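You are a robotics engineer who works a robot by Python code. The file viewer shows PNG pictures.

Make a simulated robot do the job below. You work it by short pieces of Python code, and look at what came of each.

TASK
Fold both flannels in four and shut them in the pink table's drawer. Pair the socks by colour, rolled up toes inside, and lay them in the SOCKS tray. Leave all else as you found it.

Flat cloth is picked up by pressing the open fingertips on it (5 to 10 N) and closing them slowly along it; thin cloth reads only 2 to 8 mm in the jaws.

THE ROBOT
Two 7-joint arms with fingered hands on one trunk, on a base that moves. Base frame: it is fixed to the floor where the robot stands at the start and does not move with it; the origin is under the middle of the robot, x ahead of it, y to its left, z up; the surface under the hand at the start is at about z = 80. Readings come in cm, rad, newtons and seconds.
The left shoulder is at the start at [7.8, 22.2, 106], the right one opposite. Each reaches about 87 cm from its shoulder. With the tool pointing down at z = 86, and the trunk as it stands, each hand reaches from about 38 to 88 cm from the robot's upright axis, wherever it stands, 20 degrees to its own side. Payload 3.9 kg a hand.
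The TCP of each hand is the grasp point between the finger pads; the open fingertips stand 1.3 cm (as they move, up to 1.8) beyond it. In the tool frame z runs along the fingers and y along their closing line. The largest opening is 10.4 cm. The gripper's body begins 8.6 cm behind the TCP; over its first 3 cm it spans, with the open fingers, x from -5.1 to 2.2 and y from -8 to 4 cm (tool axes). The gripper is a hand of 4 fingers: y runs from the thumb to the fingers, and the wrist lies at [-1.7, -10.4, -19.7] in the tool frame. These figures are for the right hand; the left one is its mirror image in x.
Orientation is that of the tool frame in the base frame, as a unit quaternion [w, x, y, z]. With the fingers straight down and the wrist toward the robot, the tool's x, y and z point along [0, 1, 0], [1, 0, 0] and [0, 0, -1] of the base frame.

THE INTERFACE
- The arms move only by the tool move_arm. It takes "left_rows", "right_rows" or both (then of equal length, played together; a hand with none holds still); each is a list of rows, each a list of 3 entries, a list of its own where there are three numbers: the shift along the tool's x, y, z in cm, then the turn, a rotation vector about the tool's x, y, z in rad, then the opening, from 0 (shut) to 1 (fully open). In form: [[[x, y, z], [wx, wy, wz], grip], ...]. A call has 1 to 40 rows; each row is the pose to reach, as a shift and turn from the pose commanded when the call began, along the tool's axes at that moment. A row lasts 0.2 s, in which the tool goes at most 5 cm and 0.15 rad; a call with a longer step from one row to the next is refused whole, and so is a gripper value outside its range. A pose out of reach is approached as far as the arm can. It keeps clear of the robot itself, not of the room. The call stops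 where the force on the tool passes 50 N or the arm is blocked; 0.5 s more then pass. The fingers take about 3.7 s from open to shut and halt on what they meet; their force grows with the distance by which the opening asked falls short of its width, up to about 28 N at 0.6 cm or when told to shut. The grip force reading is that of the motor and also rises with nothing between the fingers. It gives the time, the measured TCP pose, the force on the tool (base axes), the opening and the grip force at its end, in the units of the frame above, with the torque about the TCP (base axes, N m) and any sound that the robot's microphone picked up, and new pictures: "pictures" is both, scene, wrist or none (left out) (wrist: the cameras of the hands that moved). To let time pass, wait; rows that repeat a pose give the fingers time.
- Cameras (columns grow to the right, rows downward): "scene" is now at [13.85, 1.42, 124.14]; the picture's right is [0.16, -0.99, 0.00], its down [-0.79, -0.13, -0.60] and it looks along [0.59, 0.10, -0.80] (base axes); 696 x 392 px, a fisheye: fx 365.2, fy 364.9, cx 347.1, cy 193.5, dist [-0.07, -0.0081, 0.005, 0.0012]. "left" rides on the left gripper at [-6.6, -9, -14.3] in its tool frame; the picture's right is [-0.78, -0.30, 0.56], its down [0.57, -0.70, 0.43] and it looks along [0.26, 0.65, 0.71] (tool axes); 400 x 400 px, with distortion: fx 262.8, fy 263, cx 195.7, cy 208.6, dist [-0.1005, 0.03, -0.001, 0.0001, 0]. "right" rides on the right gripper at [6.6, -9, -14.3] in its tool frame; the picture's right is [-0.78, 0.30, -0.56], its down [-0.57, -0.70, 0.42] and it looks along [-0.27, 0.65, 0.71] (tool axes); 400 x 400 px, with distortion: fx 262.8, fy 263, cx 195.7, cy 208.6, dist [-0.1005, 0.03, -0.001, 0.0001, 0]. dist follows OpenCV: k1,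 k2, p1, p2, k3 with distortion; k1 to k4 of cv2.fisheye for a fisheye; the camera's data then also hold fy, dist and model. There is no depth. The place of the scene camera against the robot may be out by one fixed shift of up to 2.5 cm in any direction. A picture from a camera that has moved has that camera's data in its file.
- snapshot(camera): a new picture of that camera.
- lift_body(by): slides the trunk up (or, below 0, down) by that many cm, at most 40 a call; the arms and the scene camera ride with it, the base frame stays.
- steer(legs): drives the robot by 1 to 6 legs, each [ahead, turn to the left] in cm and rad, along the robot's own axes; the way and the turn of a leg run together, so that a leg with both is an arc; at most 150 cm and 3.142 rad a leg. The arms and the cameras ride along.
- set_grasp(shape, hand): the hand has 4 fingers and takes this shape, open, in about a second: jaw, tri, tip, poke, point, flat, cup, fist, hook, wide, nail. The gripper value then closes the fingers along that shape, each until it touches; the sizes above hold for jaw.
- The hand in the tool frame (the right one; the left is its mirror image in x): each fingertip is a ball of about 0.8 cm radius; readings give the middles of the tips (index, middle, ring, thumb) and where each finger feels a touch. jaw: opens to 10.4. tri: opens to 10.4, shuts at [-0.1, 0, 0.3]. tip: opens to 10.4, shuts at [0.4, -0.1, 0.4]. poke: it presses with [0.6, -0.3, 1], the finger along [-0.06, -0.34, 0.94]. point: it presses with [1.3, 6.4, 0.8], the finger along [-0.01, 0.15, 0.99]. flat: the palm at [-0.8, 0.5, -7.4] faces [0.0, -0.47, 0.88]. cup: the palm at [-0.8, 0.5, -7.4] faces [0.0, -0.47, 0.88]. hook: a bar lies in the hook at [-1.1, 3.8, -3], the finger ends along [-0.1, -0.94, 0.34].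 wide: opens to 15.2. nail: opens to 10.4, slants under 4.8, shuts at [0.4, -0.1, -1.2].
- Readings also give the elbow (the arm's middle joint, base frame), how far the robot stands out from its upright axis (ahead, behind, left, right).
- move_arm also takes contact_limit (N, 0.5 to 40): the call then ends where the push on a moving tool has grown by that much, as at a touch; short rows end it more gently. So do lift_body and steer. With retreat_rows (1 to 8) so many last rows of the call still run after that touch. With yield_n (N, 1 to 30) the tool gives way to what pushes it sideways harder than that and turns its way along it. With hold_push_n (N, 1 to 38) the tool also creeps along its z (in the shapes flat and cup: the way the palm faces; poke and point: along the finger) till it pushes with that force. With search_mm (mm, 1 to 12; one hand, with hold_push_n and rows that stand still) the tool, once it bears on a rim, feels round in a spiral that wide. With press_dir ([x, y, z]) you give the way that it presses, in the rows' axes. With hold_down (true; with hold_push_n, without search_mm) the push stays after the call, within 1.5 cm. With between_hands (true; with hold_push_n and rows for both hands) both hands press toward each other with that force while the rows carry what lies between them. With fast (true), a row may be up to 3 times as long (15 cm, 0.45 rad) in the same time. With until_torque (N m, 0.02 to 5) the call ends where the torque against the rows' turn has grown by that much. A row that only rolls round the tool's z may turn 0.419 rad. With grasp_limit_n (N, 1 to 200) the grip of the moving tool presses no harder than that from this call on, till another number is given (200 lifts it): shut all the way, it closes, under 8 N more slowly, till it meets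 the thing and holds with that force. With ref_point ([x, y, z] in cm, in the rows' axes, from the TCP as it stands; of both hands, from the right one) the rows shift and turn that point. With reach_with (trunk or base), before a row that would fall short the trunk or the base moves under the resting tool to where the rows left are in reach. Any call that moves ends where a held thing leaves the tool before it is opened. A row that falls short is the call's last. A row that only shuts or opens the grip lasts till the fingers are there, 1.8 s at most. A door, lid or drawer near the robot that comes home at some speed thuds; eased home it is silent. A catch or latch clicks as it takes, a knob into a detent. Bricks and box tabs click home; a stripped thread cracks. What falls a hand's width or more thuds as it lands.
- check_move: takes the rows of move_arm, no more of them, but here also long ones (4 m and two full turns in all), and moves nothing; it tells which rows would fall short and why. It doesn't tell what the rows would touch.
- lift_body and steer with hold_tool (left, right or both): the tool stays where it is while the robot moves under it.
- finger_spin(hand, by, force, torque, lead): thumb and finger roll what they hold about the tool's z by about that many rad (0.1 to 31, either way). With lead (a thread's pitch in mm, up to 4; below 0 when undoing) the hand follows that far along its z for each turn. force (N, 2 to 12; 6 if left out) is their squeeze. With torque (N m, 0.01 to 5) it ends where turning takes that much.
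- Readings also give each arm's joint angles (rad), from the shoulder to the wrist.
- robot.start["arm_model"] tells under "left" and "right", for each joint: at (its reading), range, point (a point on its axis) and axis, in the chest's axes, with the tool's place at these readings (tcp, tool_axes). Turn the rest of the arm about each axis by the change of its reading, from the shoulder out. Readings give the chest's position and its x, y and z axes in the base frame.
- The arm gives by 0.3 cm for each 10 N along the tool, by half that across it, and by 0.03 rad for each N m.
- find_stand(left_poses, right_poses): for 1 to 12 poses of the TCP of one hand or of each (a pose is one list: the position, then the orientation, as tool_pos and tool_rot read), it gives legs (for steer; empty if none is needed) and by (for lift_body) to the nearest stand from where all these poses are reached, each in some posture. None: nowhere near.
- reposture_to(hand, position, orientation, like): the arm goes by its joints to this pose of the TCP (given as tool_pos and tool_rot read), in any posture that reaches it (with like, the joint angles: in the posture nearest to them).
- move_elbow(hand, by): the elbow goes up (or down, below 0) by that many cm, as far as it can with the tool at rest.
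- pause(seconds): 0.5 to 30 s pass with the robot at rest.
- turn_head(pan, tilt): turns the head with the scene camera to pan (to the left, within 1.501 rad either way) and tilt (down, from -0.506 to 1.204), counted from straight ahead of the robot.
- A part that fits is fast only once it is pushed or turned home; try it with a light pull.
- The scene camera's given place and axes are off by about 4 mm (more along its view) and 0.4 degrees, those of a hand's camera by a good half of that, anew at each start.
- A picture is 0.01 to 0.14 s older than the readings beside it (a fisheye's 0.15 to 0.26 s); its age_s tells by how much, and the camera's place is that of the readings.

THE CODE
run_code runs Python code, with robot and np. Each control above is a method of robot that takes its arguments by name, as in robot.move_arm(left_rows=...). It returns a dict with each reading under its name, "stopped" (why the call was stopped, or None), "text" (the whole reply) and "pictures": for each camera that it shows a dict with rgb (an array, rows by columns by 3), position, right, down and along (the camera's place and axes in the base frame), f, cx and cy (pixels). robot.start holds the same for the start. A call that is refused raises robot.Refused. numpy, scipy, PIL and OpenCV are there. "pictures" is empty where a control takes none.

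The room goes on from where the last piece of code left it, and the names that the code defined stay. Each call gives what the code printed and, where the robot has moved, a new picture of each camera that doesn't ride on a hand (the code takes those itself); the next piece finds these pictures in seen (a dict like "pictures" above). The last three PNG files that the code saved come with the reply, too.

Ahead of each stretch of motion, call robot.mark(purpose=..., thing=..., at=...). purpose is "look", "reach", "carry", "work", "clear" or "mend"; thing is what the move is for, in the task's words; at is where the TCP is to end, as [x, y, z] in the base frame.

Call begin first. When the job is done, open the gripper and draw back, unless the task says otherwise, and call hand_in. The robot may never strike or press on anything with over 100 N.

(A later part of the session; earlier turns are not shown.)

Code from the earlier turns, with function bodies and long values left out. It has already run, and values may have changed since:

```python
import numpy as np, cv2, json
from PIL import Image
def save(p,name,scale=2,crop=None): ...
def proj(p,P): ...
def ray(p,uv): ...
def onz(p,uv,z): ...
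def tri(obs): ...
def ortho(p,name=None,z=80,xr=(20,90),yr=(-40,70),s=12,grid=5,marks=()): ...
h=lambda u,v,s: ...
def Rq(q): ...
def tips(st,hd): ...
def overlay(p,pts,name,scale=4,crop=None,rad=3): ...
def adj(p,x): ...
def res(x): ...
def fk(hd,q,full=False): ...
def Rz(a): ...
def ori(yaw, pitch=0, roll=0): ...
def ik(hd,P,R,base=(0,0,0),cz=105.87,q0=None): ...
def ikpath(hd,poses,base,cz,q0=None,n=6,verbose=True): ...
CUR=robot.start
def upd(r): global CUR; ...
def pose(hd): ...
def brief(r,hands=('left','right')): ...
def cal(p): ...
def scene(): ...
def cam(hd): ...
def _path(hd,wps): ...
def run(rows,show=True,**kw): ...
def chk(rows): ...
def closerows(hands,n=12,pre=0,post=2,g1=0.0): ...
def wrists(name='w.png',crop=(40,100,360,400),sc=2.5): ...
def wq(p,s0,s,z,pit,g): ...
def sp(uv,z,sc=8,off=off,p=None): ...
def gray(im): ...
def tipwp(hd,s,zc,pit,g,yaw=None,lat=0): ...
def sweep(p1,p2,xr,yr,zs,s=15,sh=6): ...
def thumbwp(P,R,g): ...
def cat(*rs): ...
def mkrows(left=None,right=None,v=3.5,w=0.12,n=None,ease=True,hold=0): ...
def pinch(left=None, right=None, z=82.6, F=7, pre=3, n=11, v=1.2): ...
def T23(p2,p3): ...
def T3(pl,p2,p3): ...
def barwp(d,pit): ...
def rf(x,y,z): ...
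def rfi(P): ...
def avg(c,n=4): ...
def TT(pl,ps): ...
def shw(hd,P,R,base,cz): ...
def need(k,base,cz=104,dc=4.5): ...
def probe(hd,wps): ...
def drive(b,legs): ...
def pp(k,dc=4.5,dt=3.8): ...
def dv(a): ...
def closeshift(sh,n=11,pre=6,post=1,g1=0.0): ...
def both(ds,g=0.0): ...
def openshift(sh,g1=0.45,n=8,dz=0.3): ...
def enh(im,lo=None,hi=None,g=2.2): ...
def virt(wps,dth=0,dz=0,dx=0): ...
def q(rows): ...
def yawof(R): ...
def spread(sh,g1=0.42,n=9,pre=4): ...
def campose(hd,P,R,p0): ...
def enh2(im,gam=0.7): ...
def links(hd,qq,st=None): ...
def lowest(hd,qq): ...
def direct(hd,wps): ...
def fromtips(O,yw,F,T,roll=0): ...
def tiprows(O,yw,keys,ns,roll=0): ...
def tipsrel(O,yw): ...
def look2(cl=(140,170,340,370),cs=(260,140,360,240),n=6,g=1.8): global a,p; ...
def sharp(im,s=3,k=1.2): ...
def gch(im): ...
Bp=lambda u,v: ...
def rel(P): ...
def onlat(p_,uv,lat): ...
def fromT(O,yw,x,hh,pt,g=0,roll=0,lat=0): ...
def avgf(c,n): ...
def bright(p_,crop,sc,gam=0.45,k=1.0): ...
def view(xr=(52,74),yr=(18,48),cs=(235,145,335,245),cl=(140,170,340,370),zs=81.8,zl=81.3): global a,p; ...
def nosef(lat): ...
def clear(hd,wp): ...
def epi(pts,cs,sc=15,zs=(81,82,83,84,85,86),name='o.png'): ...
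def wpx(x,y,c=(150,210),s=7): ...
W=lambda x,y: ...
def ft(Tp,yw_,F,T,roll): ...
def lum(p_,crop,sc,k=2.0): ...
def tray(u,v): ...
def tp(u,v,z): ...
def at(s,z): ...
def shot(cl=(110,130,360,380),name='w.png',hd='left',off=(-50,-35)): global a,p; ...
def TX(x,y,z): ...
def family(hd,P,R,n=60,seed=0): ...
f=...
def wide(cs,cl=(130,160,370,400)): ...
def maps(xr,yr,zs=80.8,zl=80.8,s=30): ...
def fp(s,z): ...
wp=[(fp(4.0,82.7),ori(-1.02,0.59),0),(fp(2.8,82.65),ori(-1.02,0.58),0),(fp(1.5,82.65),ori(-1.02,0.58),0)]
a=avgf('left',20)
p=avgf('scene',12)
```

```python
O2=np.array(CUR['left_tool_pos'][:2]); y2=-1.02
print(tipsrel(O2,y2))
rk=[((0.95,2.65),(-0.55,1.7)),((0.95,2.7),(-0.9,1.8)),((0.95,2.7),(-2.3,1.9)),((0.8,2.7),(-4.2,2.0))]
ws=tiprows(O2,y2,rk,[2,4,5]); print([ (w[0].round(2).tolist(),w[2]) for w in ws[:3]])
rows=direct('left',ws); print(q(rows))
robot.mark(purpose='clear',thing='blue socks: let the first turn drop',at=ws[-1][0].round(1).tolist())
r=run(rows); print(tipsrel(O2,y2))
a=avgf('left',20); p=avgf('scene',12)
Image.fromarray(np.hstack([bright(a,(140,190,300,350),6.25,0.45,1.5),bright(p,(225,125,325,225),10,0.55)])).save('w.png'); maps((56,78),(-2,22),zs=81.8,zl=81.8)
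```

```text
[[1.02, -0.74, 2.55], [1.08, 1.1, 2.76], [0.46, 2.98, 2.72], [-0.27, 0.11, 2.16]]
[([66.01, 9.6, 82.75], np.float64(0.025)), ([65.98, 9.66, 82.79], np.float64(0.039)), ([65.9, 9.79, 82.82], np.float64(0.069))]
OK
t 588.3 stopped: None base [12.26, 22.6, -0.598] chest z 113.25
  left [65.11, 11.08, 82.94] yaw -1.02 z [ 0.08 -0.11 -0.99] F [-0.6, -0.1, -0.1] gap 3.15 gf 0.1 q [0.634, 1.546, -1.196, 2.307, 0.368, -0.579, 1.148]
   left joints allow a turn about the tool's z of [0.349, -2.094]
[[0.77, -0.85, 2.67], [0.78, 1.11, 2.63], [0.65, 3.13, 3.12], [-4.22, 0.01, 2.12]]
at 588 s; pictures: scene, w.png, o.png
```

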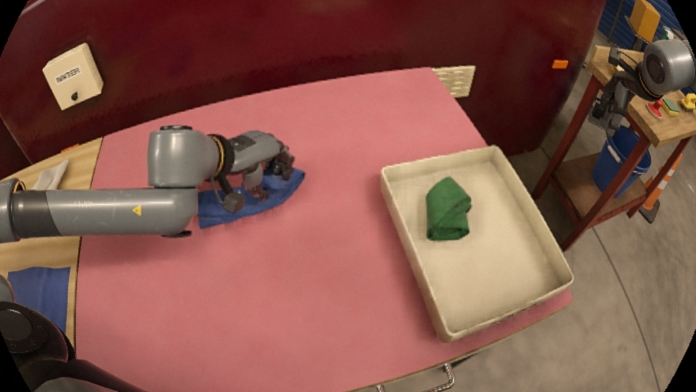

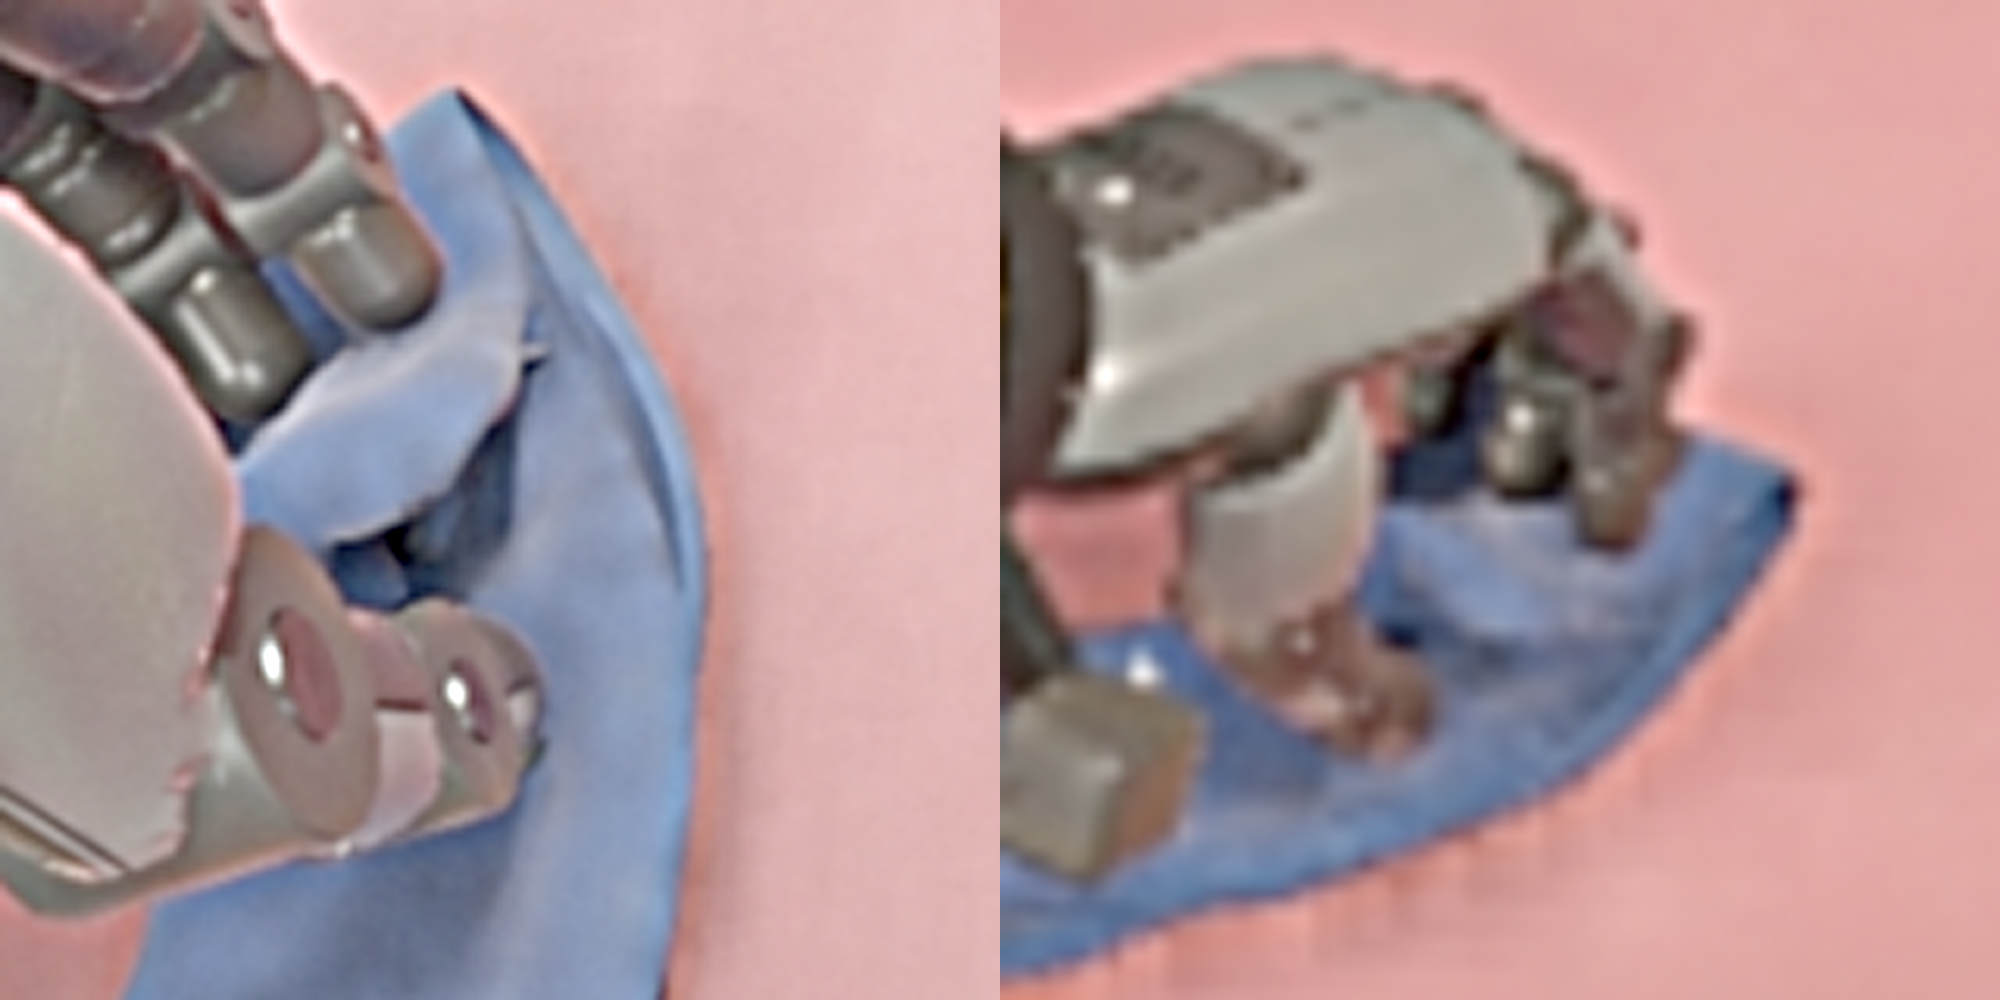

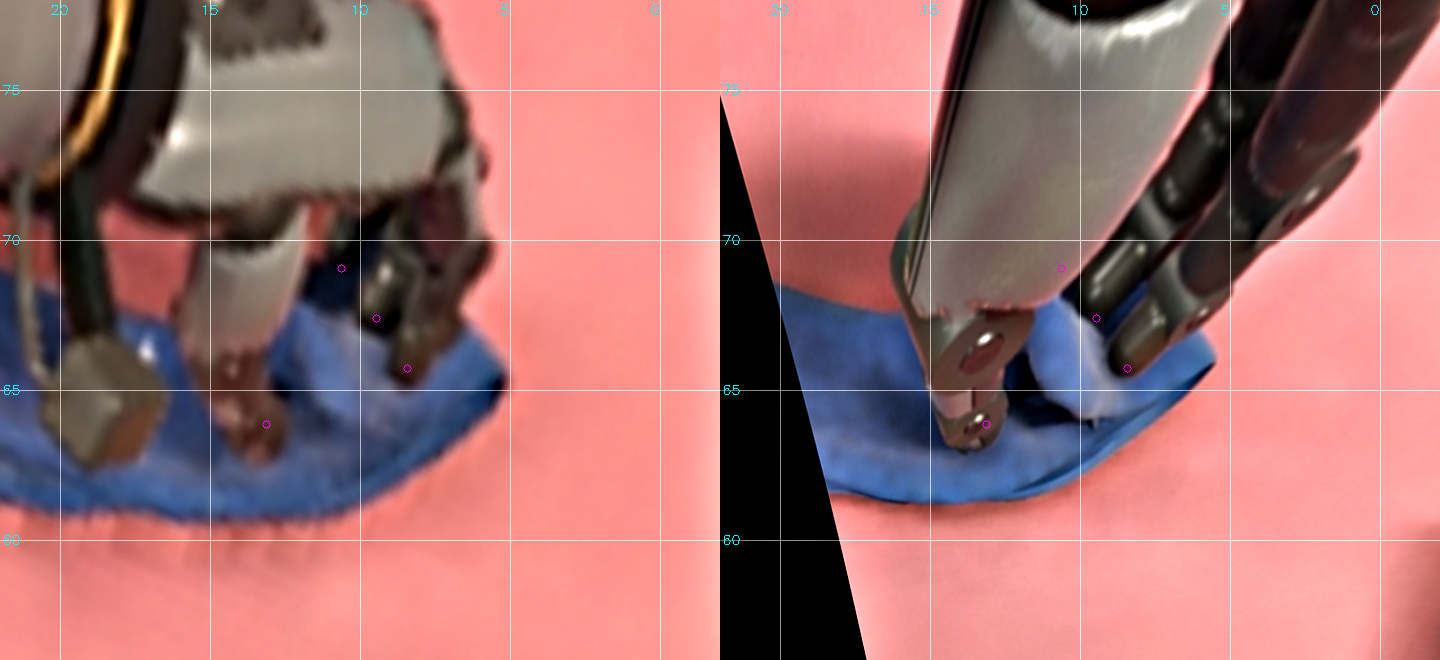

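```python
O3=np.array([67.8,6.7]); y3=-1.02; rl=-0.08
app=[fromtips(O3,y3,(-2.0,4.1),(-7.2,4.2),rl/2),fromtips(O3,y3,(1.9,3.4),(-3.4,4.5),rl),fromtips(O3,y3,(1.75,1.02),(-2.9,3.4),rl)]
print(clear('left',app)); rows=mkrows(left=app,v=1.2,w=0.07); print(len(rows['left_rows']),q(rows))
robot.mark(purpose='reach',thing='blue socks: fold of the packet',at=app[-1][0].round(1).tolist())
r=run(rows); print(tipsrel(O3,y3))
a=avgf('left',20); p=avgf('scene',12)
Image.fromarray(np.hstack([bright(a,(140,190,340,390),5,0.5,1.2),bright(p,(215,120,335,240),1000/120,0.55)[:1000]])).save('w.png'); maps((56,78),(0,30),zs=81.3,zl=81.8)
```

```text
[65.4 10.6 84.7] [ 0.86  1.55 -1.25  2.31  0.84 -0.7   0.9 ] 0.0 0.0 margin 0.21 low 17.2 elbow z 115.0
[67.5  7.3 84.5] [ 1.04  1.33 -1.27  2.08  1.21 -0.91  0.7 ] 0.0 0.0 margin 0.43 low 20.3 elbow z 113.6
[67.6  7.1 82.7] [ 1.15  1.14 -1.3   1.85  1.43 -1.16  0.58] 0.0 0.0 margin 0.66 low 20.8 elbow z 112.5
17.2
18 OK
t 592.3 stopped: None base [12.26, 22.6, -0.598] chest z 113.04
  left [67.61, 7.03, 82.8] yaw -0.98 z [-0.31  0.34 -0.89] F [-0.4, 0.2, -0.5] gap 3.51 gf 0.0 q [1.192, 1.14, -1.347, 1.841, 1.452, -1.145, 0.579]
   left joints allow a turn about the tool's z of [1.745, -2.443]
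[[1.77, -0.89, 1.11], [1.7, 1.01, 1.03], [1.88, 3.22, 1.13], [-2.86, -0.1, 3.6]]
at 592 s; pictures: scene, w.png, o.png
```

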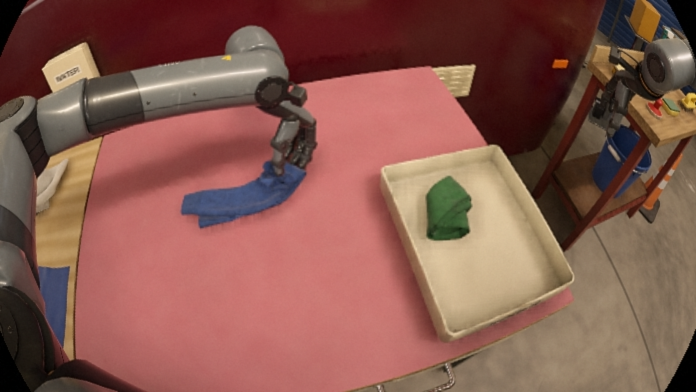

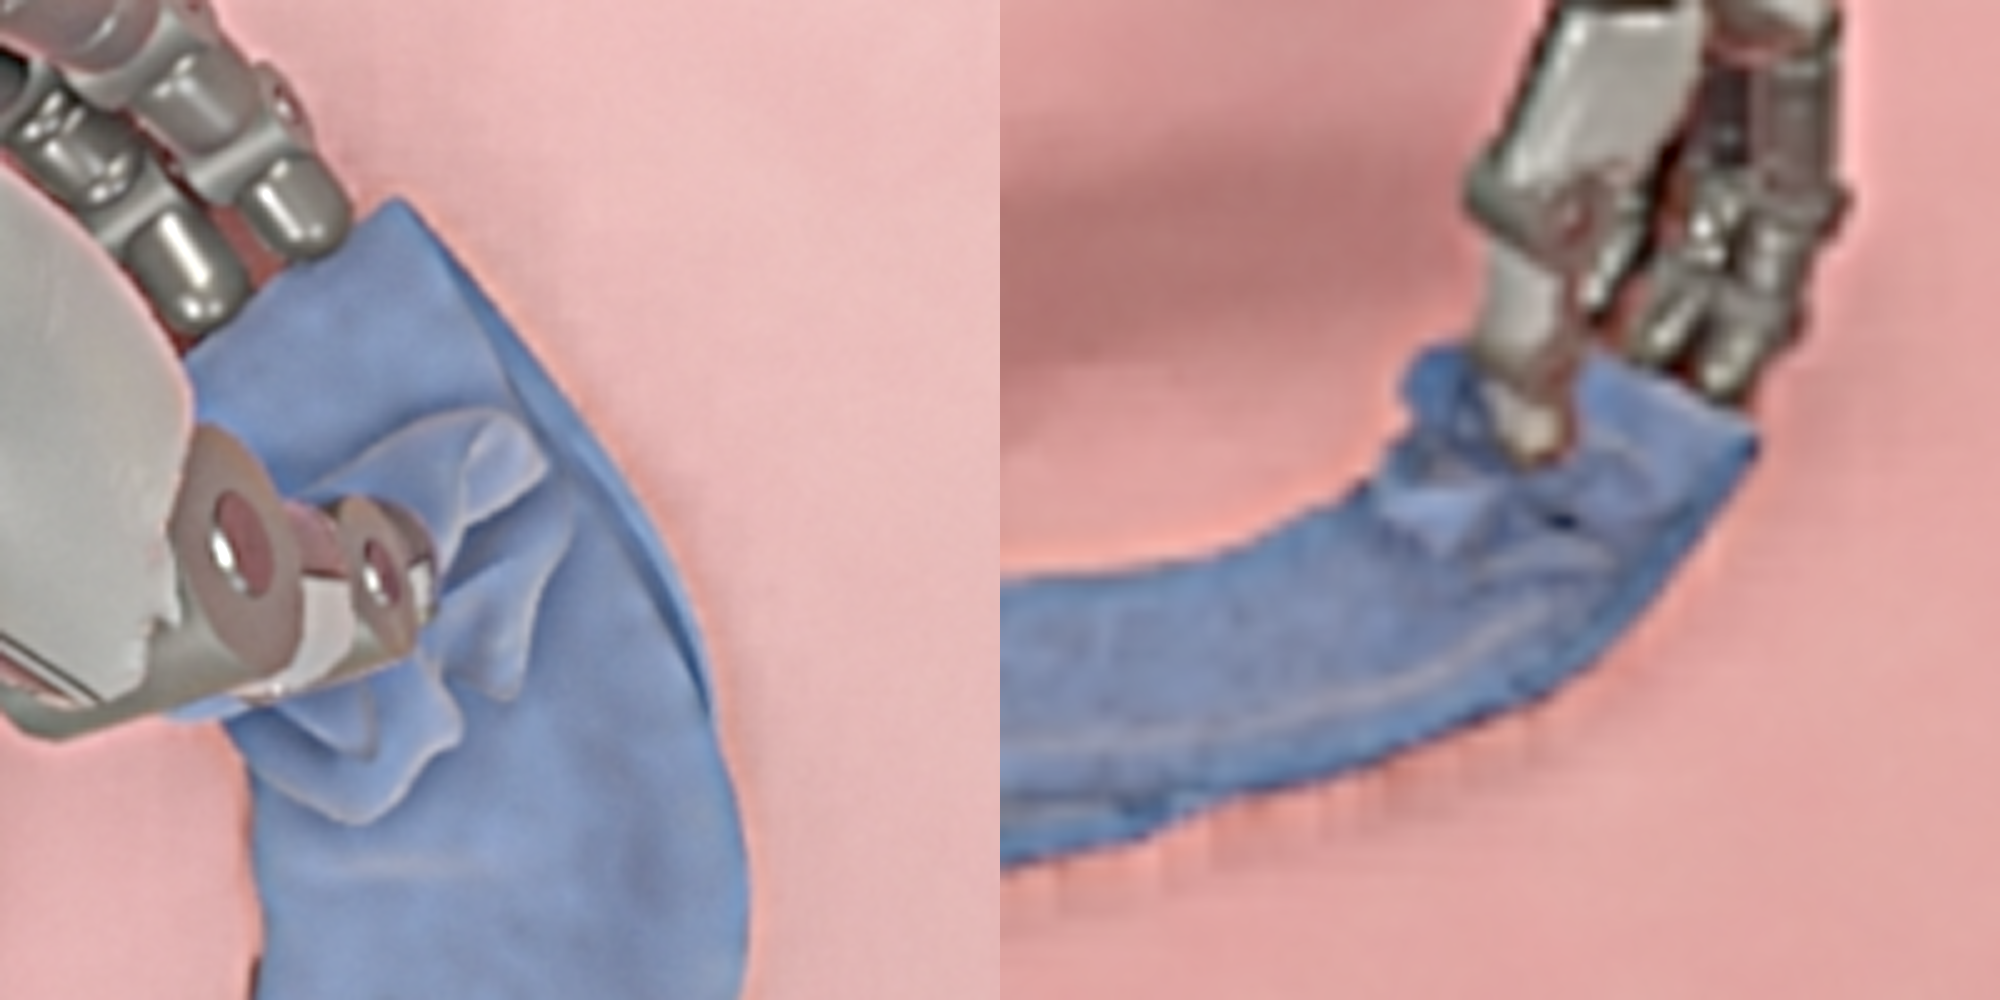

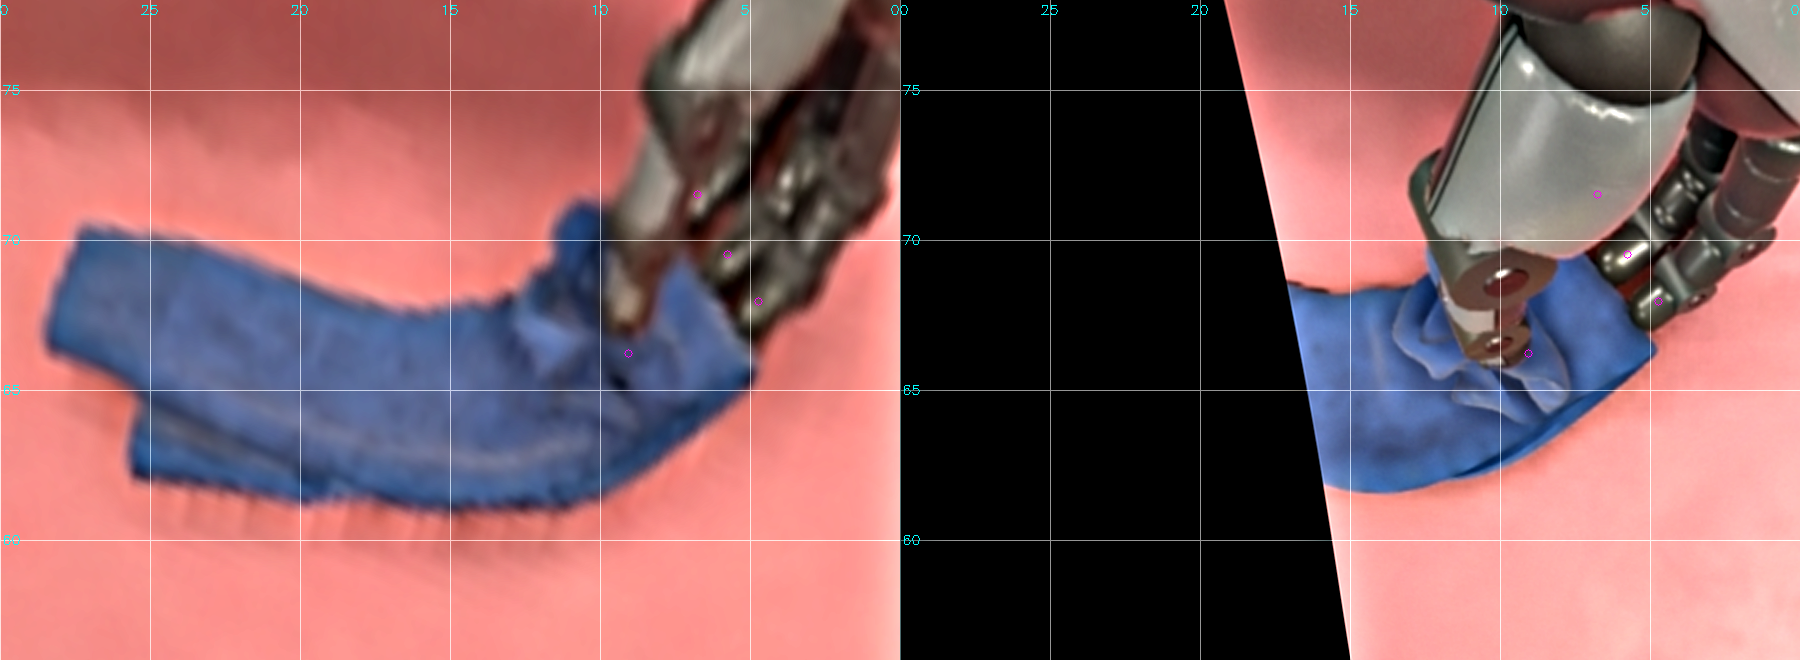

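```python
sk=[((1.75,1.02),(-2.9,3.4)),((1.55,1.0),(-2.75,2.4)),((1.2,1.0),(-2.7,1.95)),((0.5,1.0),(-2.7,1.9)),((-0.2,1.05),(-2.7,1.95))]
ws=tiprows(O3,y3,sk,[2,2,2,2],rl)
rows=direct('left',ws); print(q(rows))
robot.mark(purpose='reach',thing='blue socks: fold of the packet',at=ws[-1][0].round(1).tolist())
r=run(rows,grasp_limit_n=8); print(tipsrel(O3,y3))
a=avgf('left',20); p=avgf('scene',12)
Image.fromarray(np.hstack([bright(a,(140,190,300,350),6.25,0.5,1.2),bright(p,(235,125,335,225),10,0.55)[:1000]])).save('w.png'); maps((56,78),(0,30),zs=81.3,zl=81.8)
```

```text
OK
t 594.4 stopped: None base [12.26, 22.6, -0.598] chest z 113.04
  left [67.11, 7.84, 82.1] yaw -0.99 z [-0.24  0.24 -0.94] F [-0.6, -0.2, 1.1] gap 1.41 gf 8.2 q [1.114, 1.244, -1.34, 1.983, 1.306, -0.997, 0.651]
   left joints allow a turn about the tool's z of [2.094, -2.967]
[[-0.23, -0.82, 1.21], [-0.06, 1.08, 1.11], [-0.39, 3.05, 1.32], [-2.18, 0.0, 2.09]]
at 594 s; pictures: scene, w.png, o.png
```

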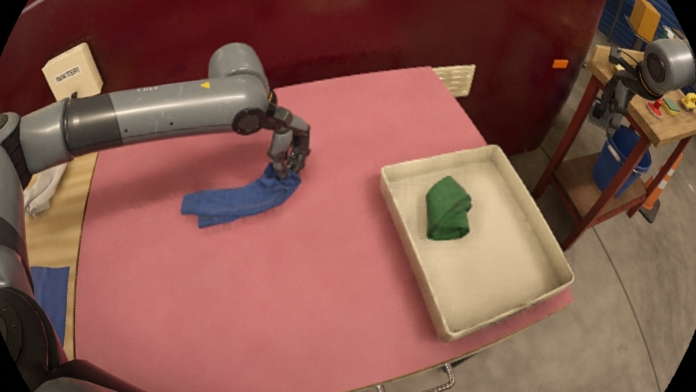

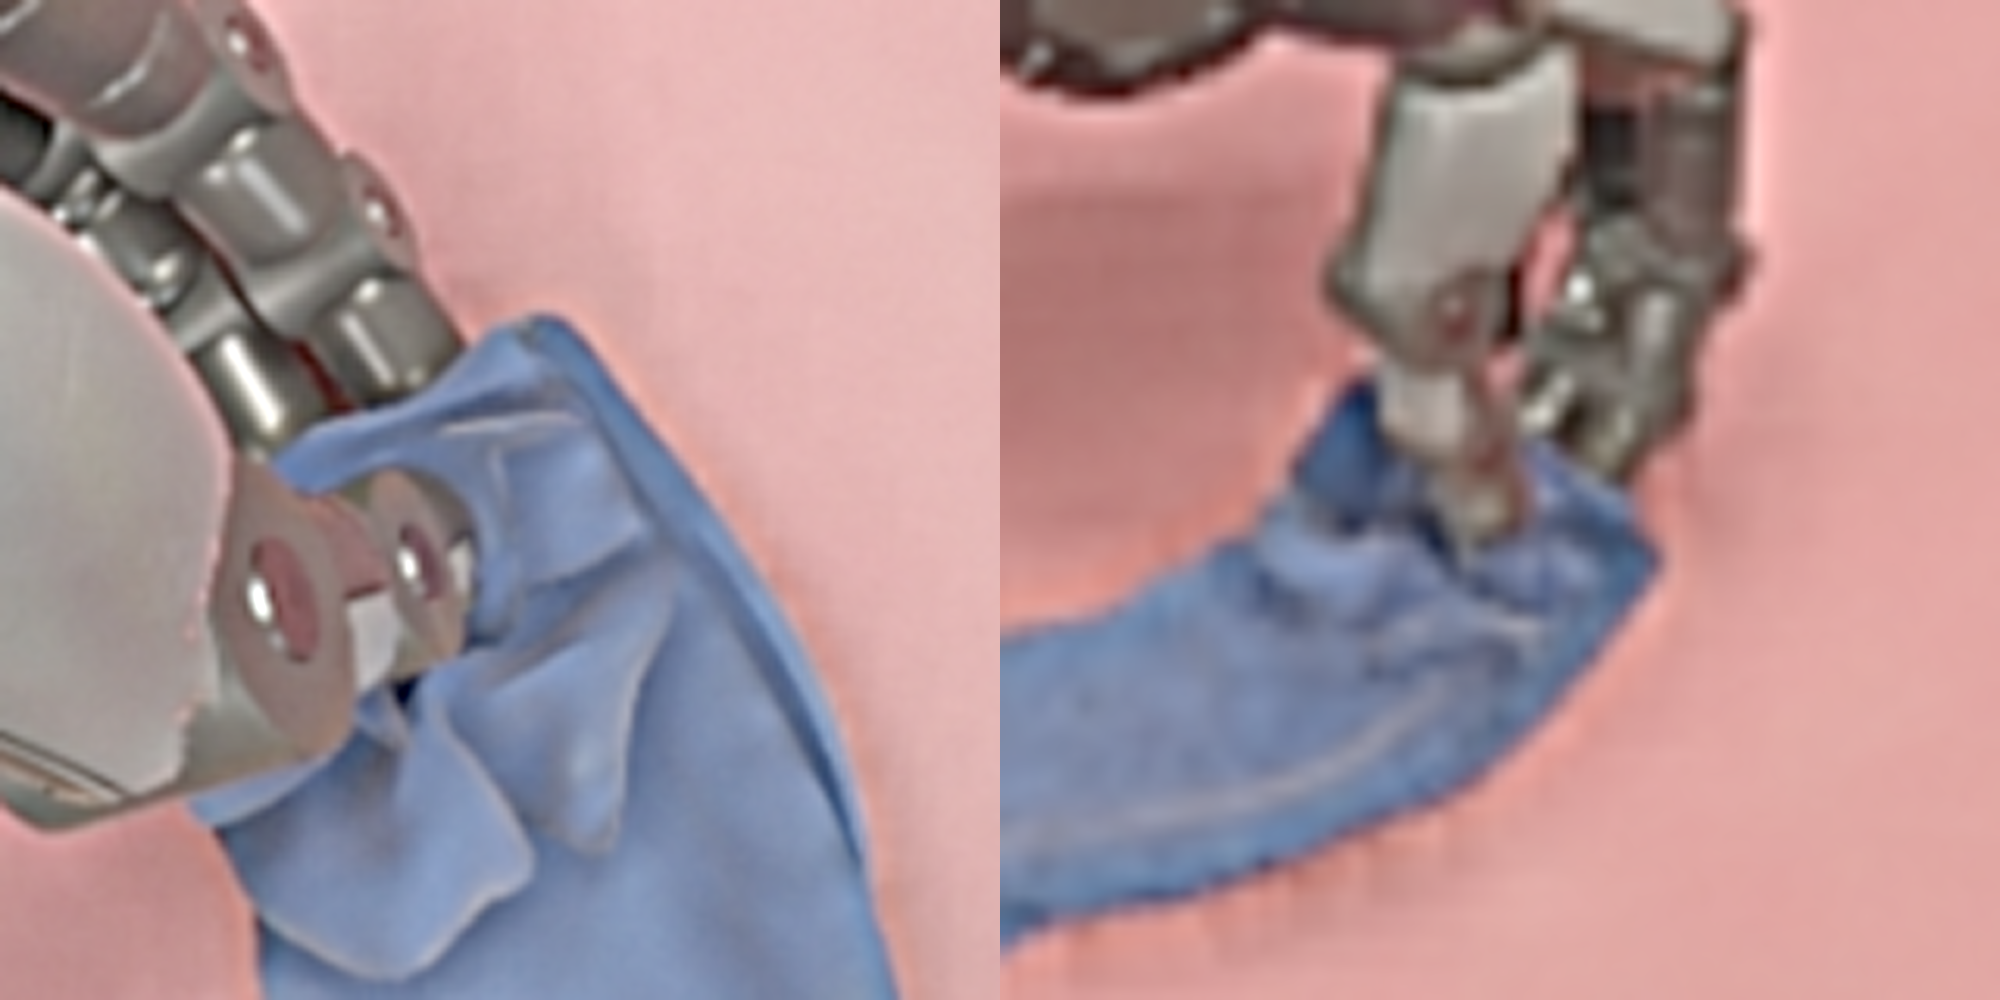

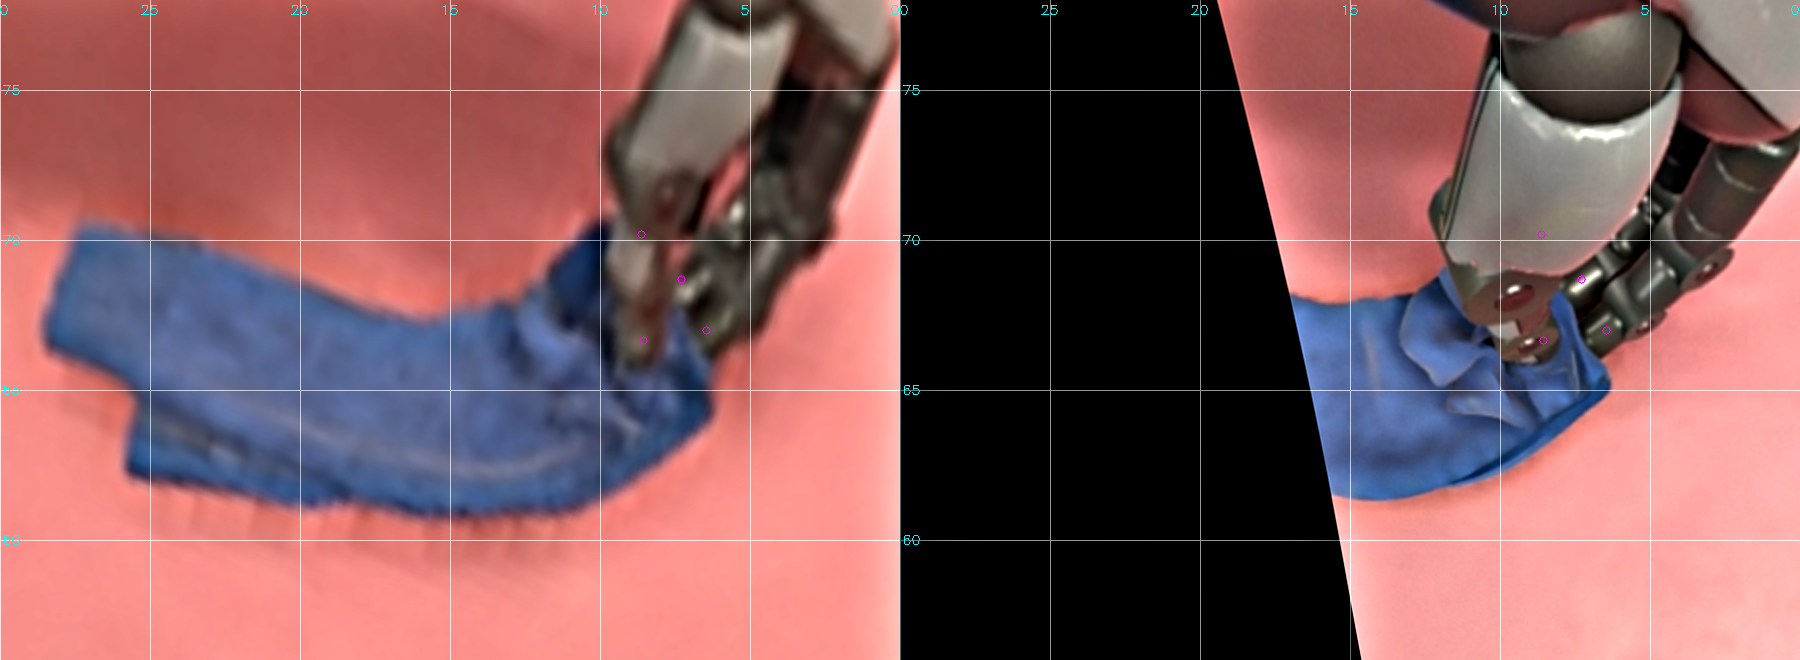

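```python
w=fromtips(O3,y3,(-0.7,1.4),(-2.55,2.4),rl)
r=run(direct('left',[(w[0],w[1],0.03)]+[(w[0],w[1],0)]*2),grasp_limit_n=9); print(tipsrel(O3,y3))
f=-dv(y3); Fd=O3+5.0*f; d2=dv(1.60)
flip=[((*(Fd-2.8*f),84.6),ori(-1.05,-0.22,-0.05),0),((*(Fd-0.9*f),86.2),ori(-1.17,0.25,-0.02),0),((*(Fd+1.1*dv(1.8)),86.5),ori(-1.35,0.64),0),((*(Fd+2.8*d2),85.4),ori(-1.5,0.68),0),((*(Fd+3.7*d2),84.0),ori(-1.54,0.63),0),((*(Fd+4.0*d2),83.0),ori(-1.54,0.58),0)]
print(clear('left',flip)); rows=mkrows(left=flip[:4],v=1.0,w=0.08); print(len(rows['left_rows']),q(rows))
robot.mark(purpose='work',thing='blue socks: second turn of the roll',at=np.round(flip[-1][0],1).tolist())
r=run(rows); print(lowest('left',CUR['left_joint angles']))
a=avgf('left',20); p=avgf('scene',12)
Image.fromarray(np.hstack([bright(a,(130,180,330,380),5,0.45,1.2),bright(p,(205,125,305,225),10,0.55)[:1000]])).save('w.png'); maps((56,78),(0,30),zs=81.3,zl=81.3)
```

```text
Traceback (most recent call last):
  File "code236", line 2, in <module>
    r=run(direct('left',[(w[0],w[1],0.03)]+[(w[0],w[1],0)]*2),grasp_limit_n=9); print(tipsrel(O3,y3))
  File "code8", line 55, in run
    r=upd(robot.move_arm(**rows,**kw))
          ~~~~~~~~~~~~~~^^^^^^^^^^^^^
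Refused: row 1 steps farther than a row can; nothing moved
at 594 s; pictures: scene
```

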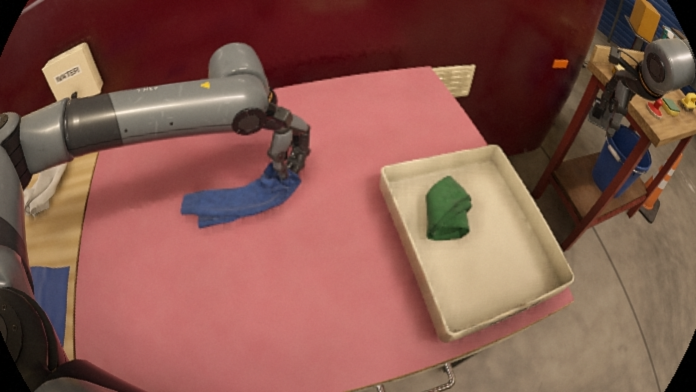

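```python
ws=tiprows(O3,y3,[((-0.2,1.05),(-2.7,1.95)),((-0.65,1.35),(-2.55,2.2))],[2],rl)
r=run(direct('left',ws+[(ws[-1][0],ws[-1][1],0)]*2),grasp_limit_n=9); print(tipsrel(O3,y3))
f=-dv(y3); Fd=O3+5.0*f; d2=dv(1.60)
flip=[((*(Fd-2.8*f),84.6),ori(-1.05,-0.22,-0.05),0),((*(Fd-0.9*f),86.2),ori(-1.17,0.25,-0.02),0),((*(Fd+1.1*dv(1.8)),86.5),ori(-1.35,0.64),0),((*(Fd+2.8*d2),85.4),ori(-1.5,0.68),0),((*(Fd+3.7*d2),84.0),ori(-1.54,0.63),0),((*(Fd+4.0*d2),83.0),ori(-1.54,0.58),0)]
mn=clear('left',flip); rows=mkrows(left=flip[:4],v=1.0,w=0.08); print(len(rows['left_rows']),q(rows))
assert mn>2
robot.mark(purpose='work',thing='blue socks: second turn of the roll',at=np.round(flip[-1][0],1).tolist())
r=run(rows); print(lowest('left',CUR['left_joint angles']))
a=avgf('left',20); p=avgf('scene',12)
Image.fromarray(np.hstack([bright(a,(130,180,330,380),5,0.45,1.2),bright(p,(205,125,305,225),10,0.55)[:1000]])).save('w.png'); maps((56,78),(0,30),zs=81.3,zl=81.3)
```

```text
t 595.8 stopped: None base [12.26, 22.6, -0.598] chest z 113.04
  left [67.12, 7.87, 82.31] yaw -0.99 z [-0.28  0.31 -0.91] F [-0.1, -0.1, -0.1] gap 1.08 gf 8.7 q [1.15, 1.196, -1.339, 1.916, 1.396, -1.089, 0.607]
   left_mean force [-0.28, 0.1, 0.18]
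   right_mean force [0.01, 0.16, 0.07]
   left joints allow a turn about the tool's z of [1.92, -2.793]
[[-0.47, -0.77, 1.41], [-0.36, 1.11, 1.3], [-0.71, 2.97, 1.62], [-2.11, 0.05, 2.38]]
[66.6  8.6 84.6] [ 1.08  1.38 -1.31  2.13  1.21 -0.91  0.68] 0.0 0.0 margin 0.38 low 20.5 elbow z 114.6
[65.7 10.2 86.2] [ 0.65  1.65 -1.18  2.3   0.4  -0.32  1.07] 0.01 0.001 margin 0.21 low 13.5 elbow z 115.4
[64.9 12.  86.5] [-0.24  1.29 -0.36  2.08 -0.23  0.2   1.18] 0.0 0.0 margin 0.43 low 5.7 elbow z 103.9
[65.1 13.8 85.4] [-0.22  1.29 -0.38  1.95 -0.21  0.46  1.12] 0.01 0.0 margin 0.56 low 3.8 elbow z 103.9
[65.1 14.7 84. ] [-0.18  1.33 -0.43  1.91 -0.23  0.5   1.14] 0.0 0.0 margin 0.6 low 3.4 elbow z 104.9
[65.1 15.  83. ] [-0.16  1.36 -0.47  1.91 -0.24  0.48  1.16] 0.0 0.0 margin 0.6 low 3.4 elbow z 105.6
21 OK
t 600.5 stopped: None base [12.26, 22.6, -0.598] chest z 113.04
  left [65.08, 13.83, 85.36] yaw -1.50 z [ 0.05 -0.63 -0.78] F [-0.6, 0.1, 0.3] gap 1.02 gf 9.0 q [-0.201, 1.288, -0.393, 1.946, -0.215, 0.456, 1.127]
   left joints allow a turn about the tool's z of [4.887, -2.967]
(np.float64(3.8), array([-0.44,  0.19, -0.88]), np.float64(103.7))
at 600 s; pictures: scene, w.png, o.png
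```

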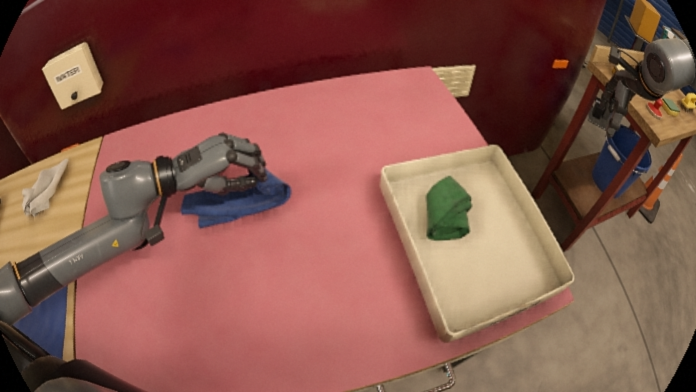

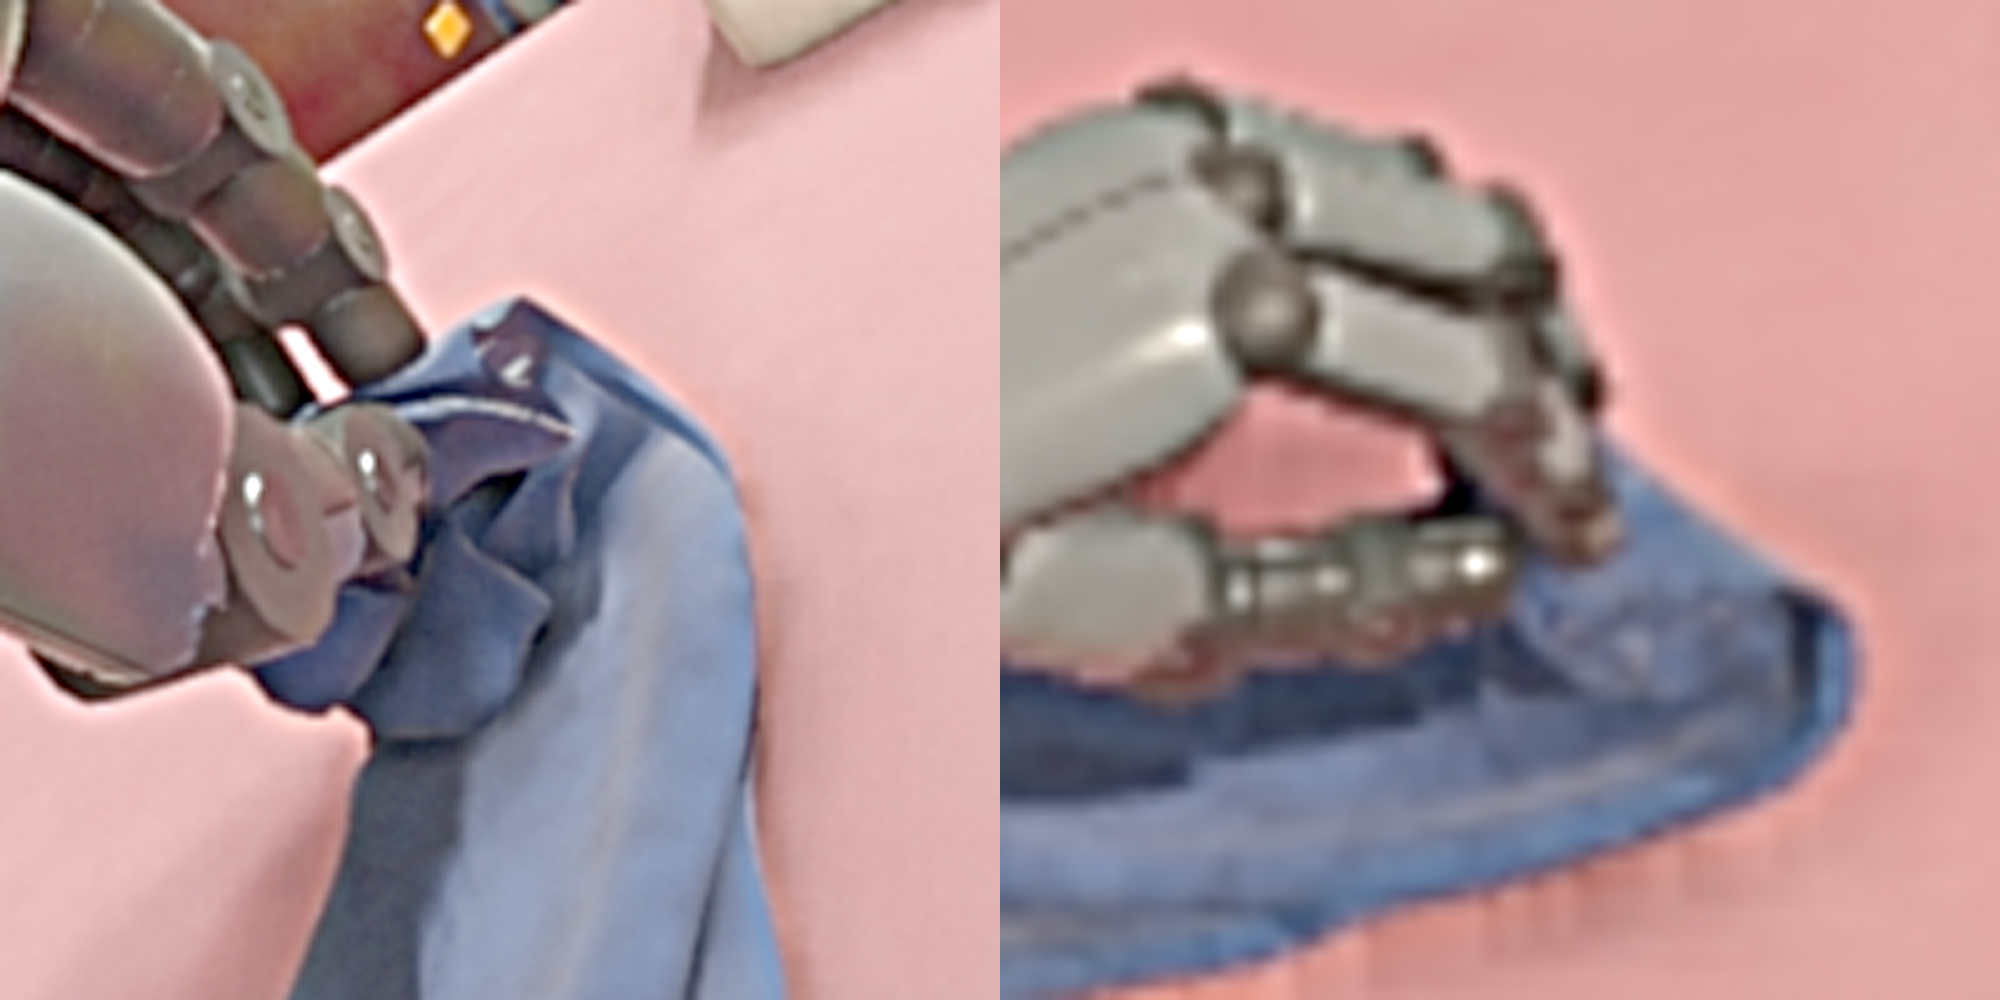

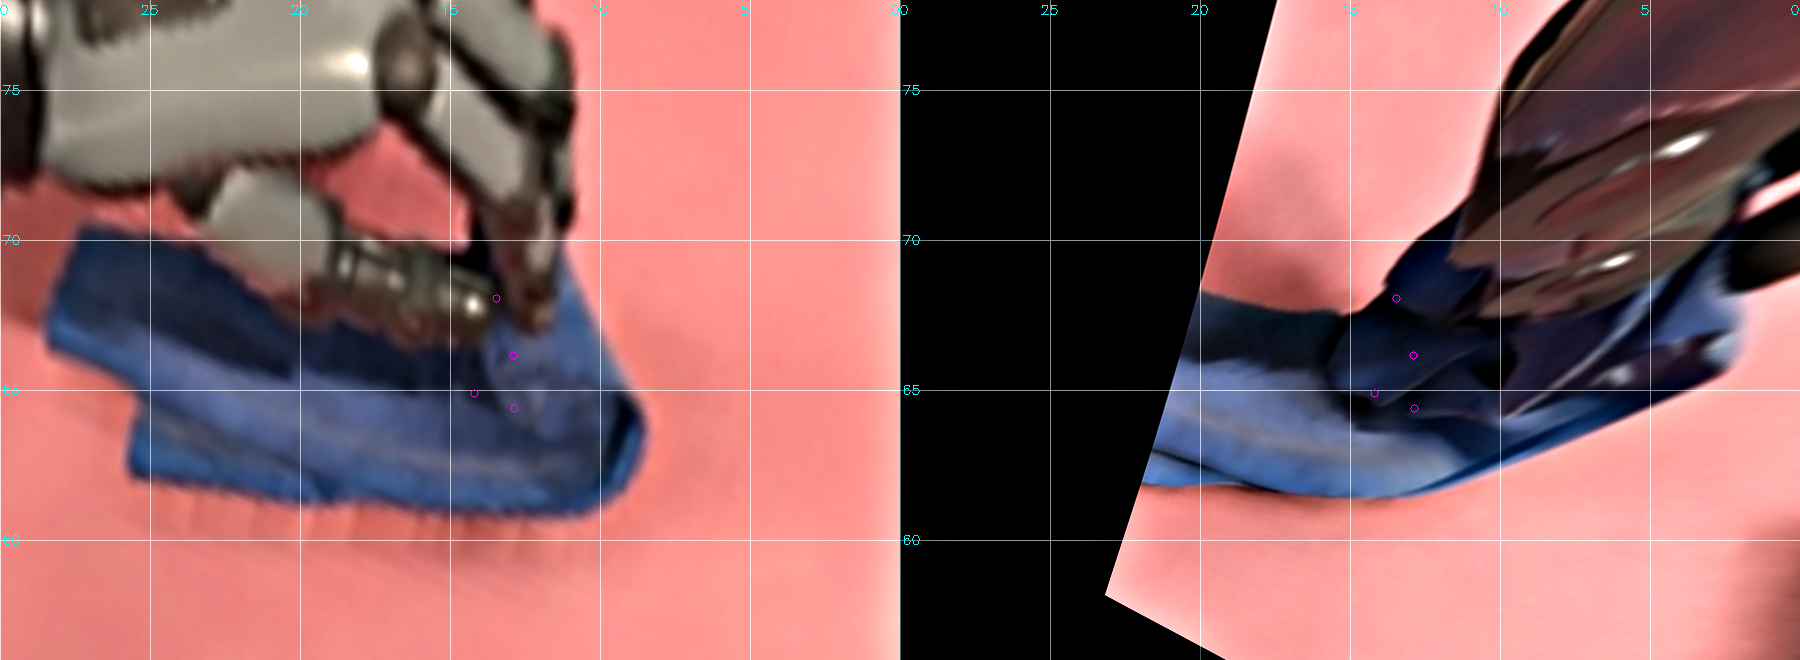

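```python
wp=[((65.1,15.8,84.9),ori(-1.53,0.68),0),((65.1,17.4,84.1),ori(-1.55,0.65),0),((65.1,18.1,83.3),ori(-1.56,0.61),0)]
mn=clear('left',wp); assert mn>2
r=run(mkrows(left=wp,v=0.65,w=0.05))
a=avgf('left',20); p=avgf('scene',12)
Image.fromarray(np.hstack([bright(a,(150,200,290,340),1000/140,0.4,1.4)[:1000],bright(p,(195,130,295,230),10,0.55)[:1000]])).save('w.png'); maps((56,78),(0,30),zs=81.8,zl=81.3)
```

```text
[65.1 15.8 84.9] [-0.27  1.31 -0.34  1.92 -0.2   0.55  1.1 ] 0.0 0.0 margin 0.59 low 3.3 elbow z 104.5
[65.1 17.4 84.1] [-0.3   1.34 -0.33  1.9  -0.2   0.59  1.09] 0.0 0.0 margin 0.62 low 3.2 elbow z 105.4
[65.1 18.1 83.3] [-0.29  1.37 -0.35  1.89 -0.21  0.59  1.1 ] 0.0 0.0 margin 0.63 low 3.2 elbow z 106.1
t 603.4 stopped: None base [12.26, 22.6, -0.598] chest z 113.24
  left [65.14, 18.13, 83.31] yaw -1.56 z [ 0.01 -0.57 -0.82] F [-0.7, 0.1, 0.6] gap 1.02 gf 8.9 q [-0.272, 1.347, -0.354, 1.876, -0.251, 0.593, 1.133]
   left joints allow a turn about the tool's z of [4.887, -3.142]
at 603 s; pictures: scene, w.png, o.png
```

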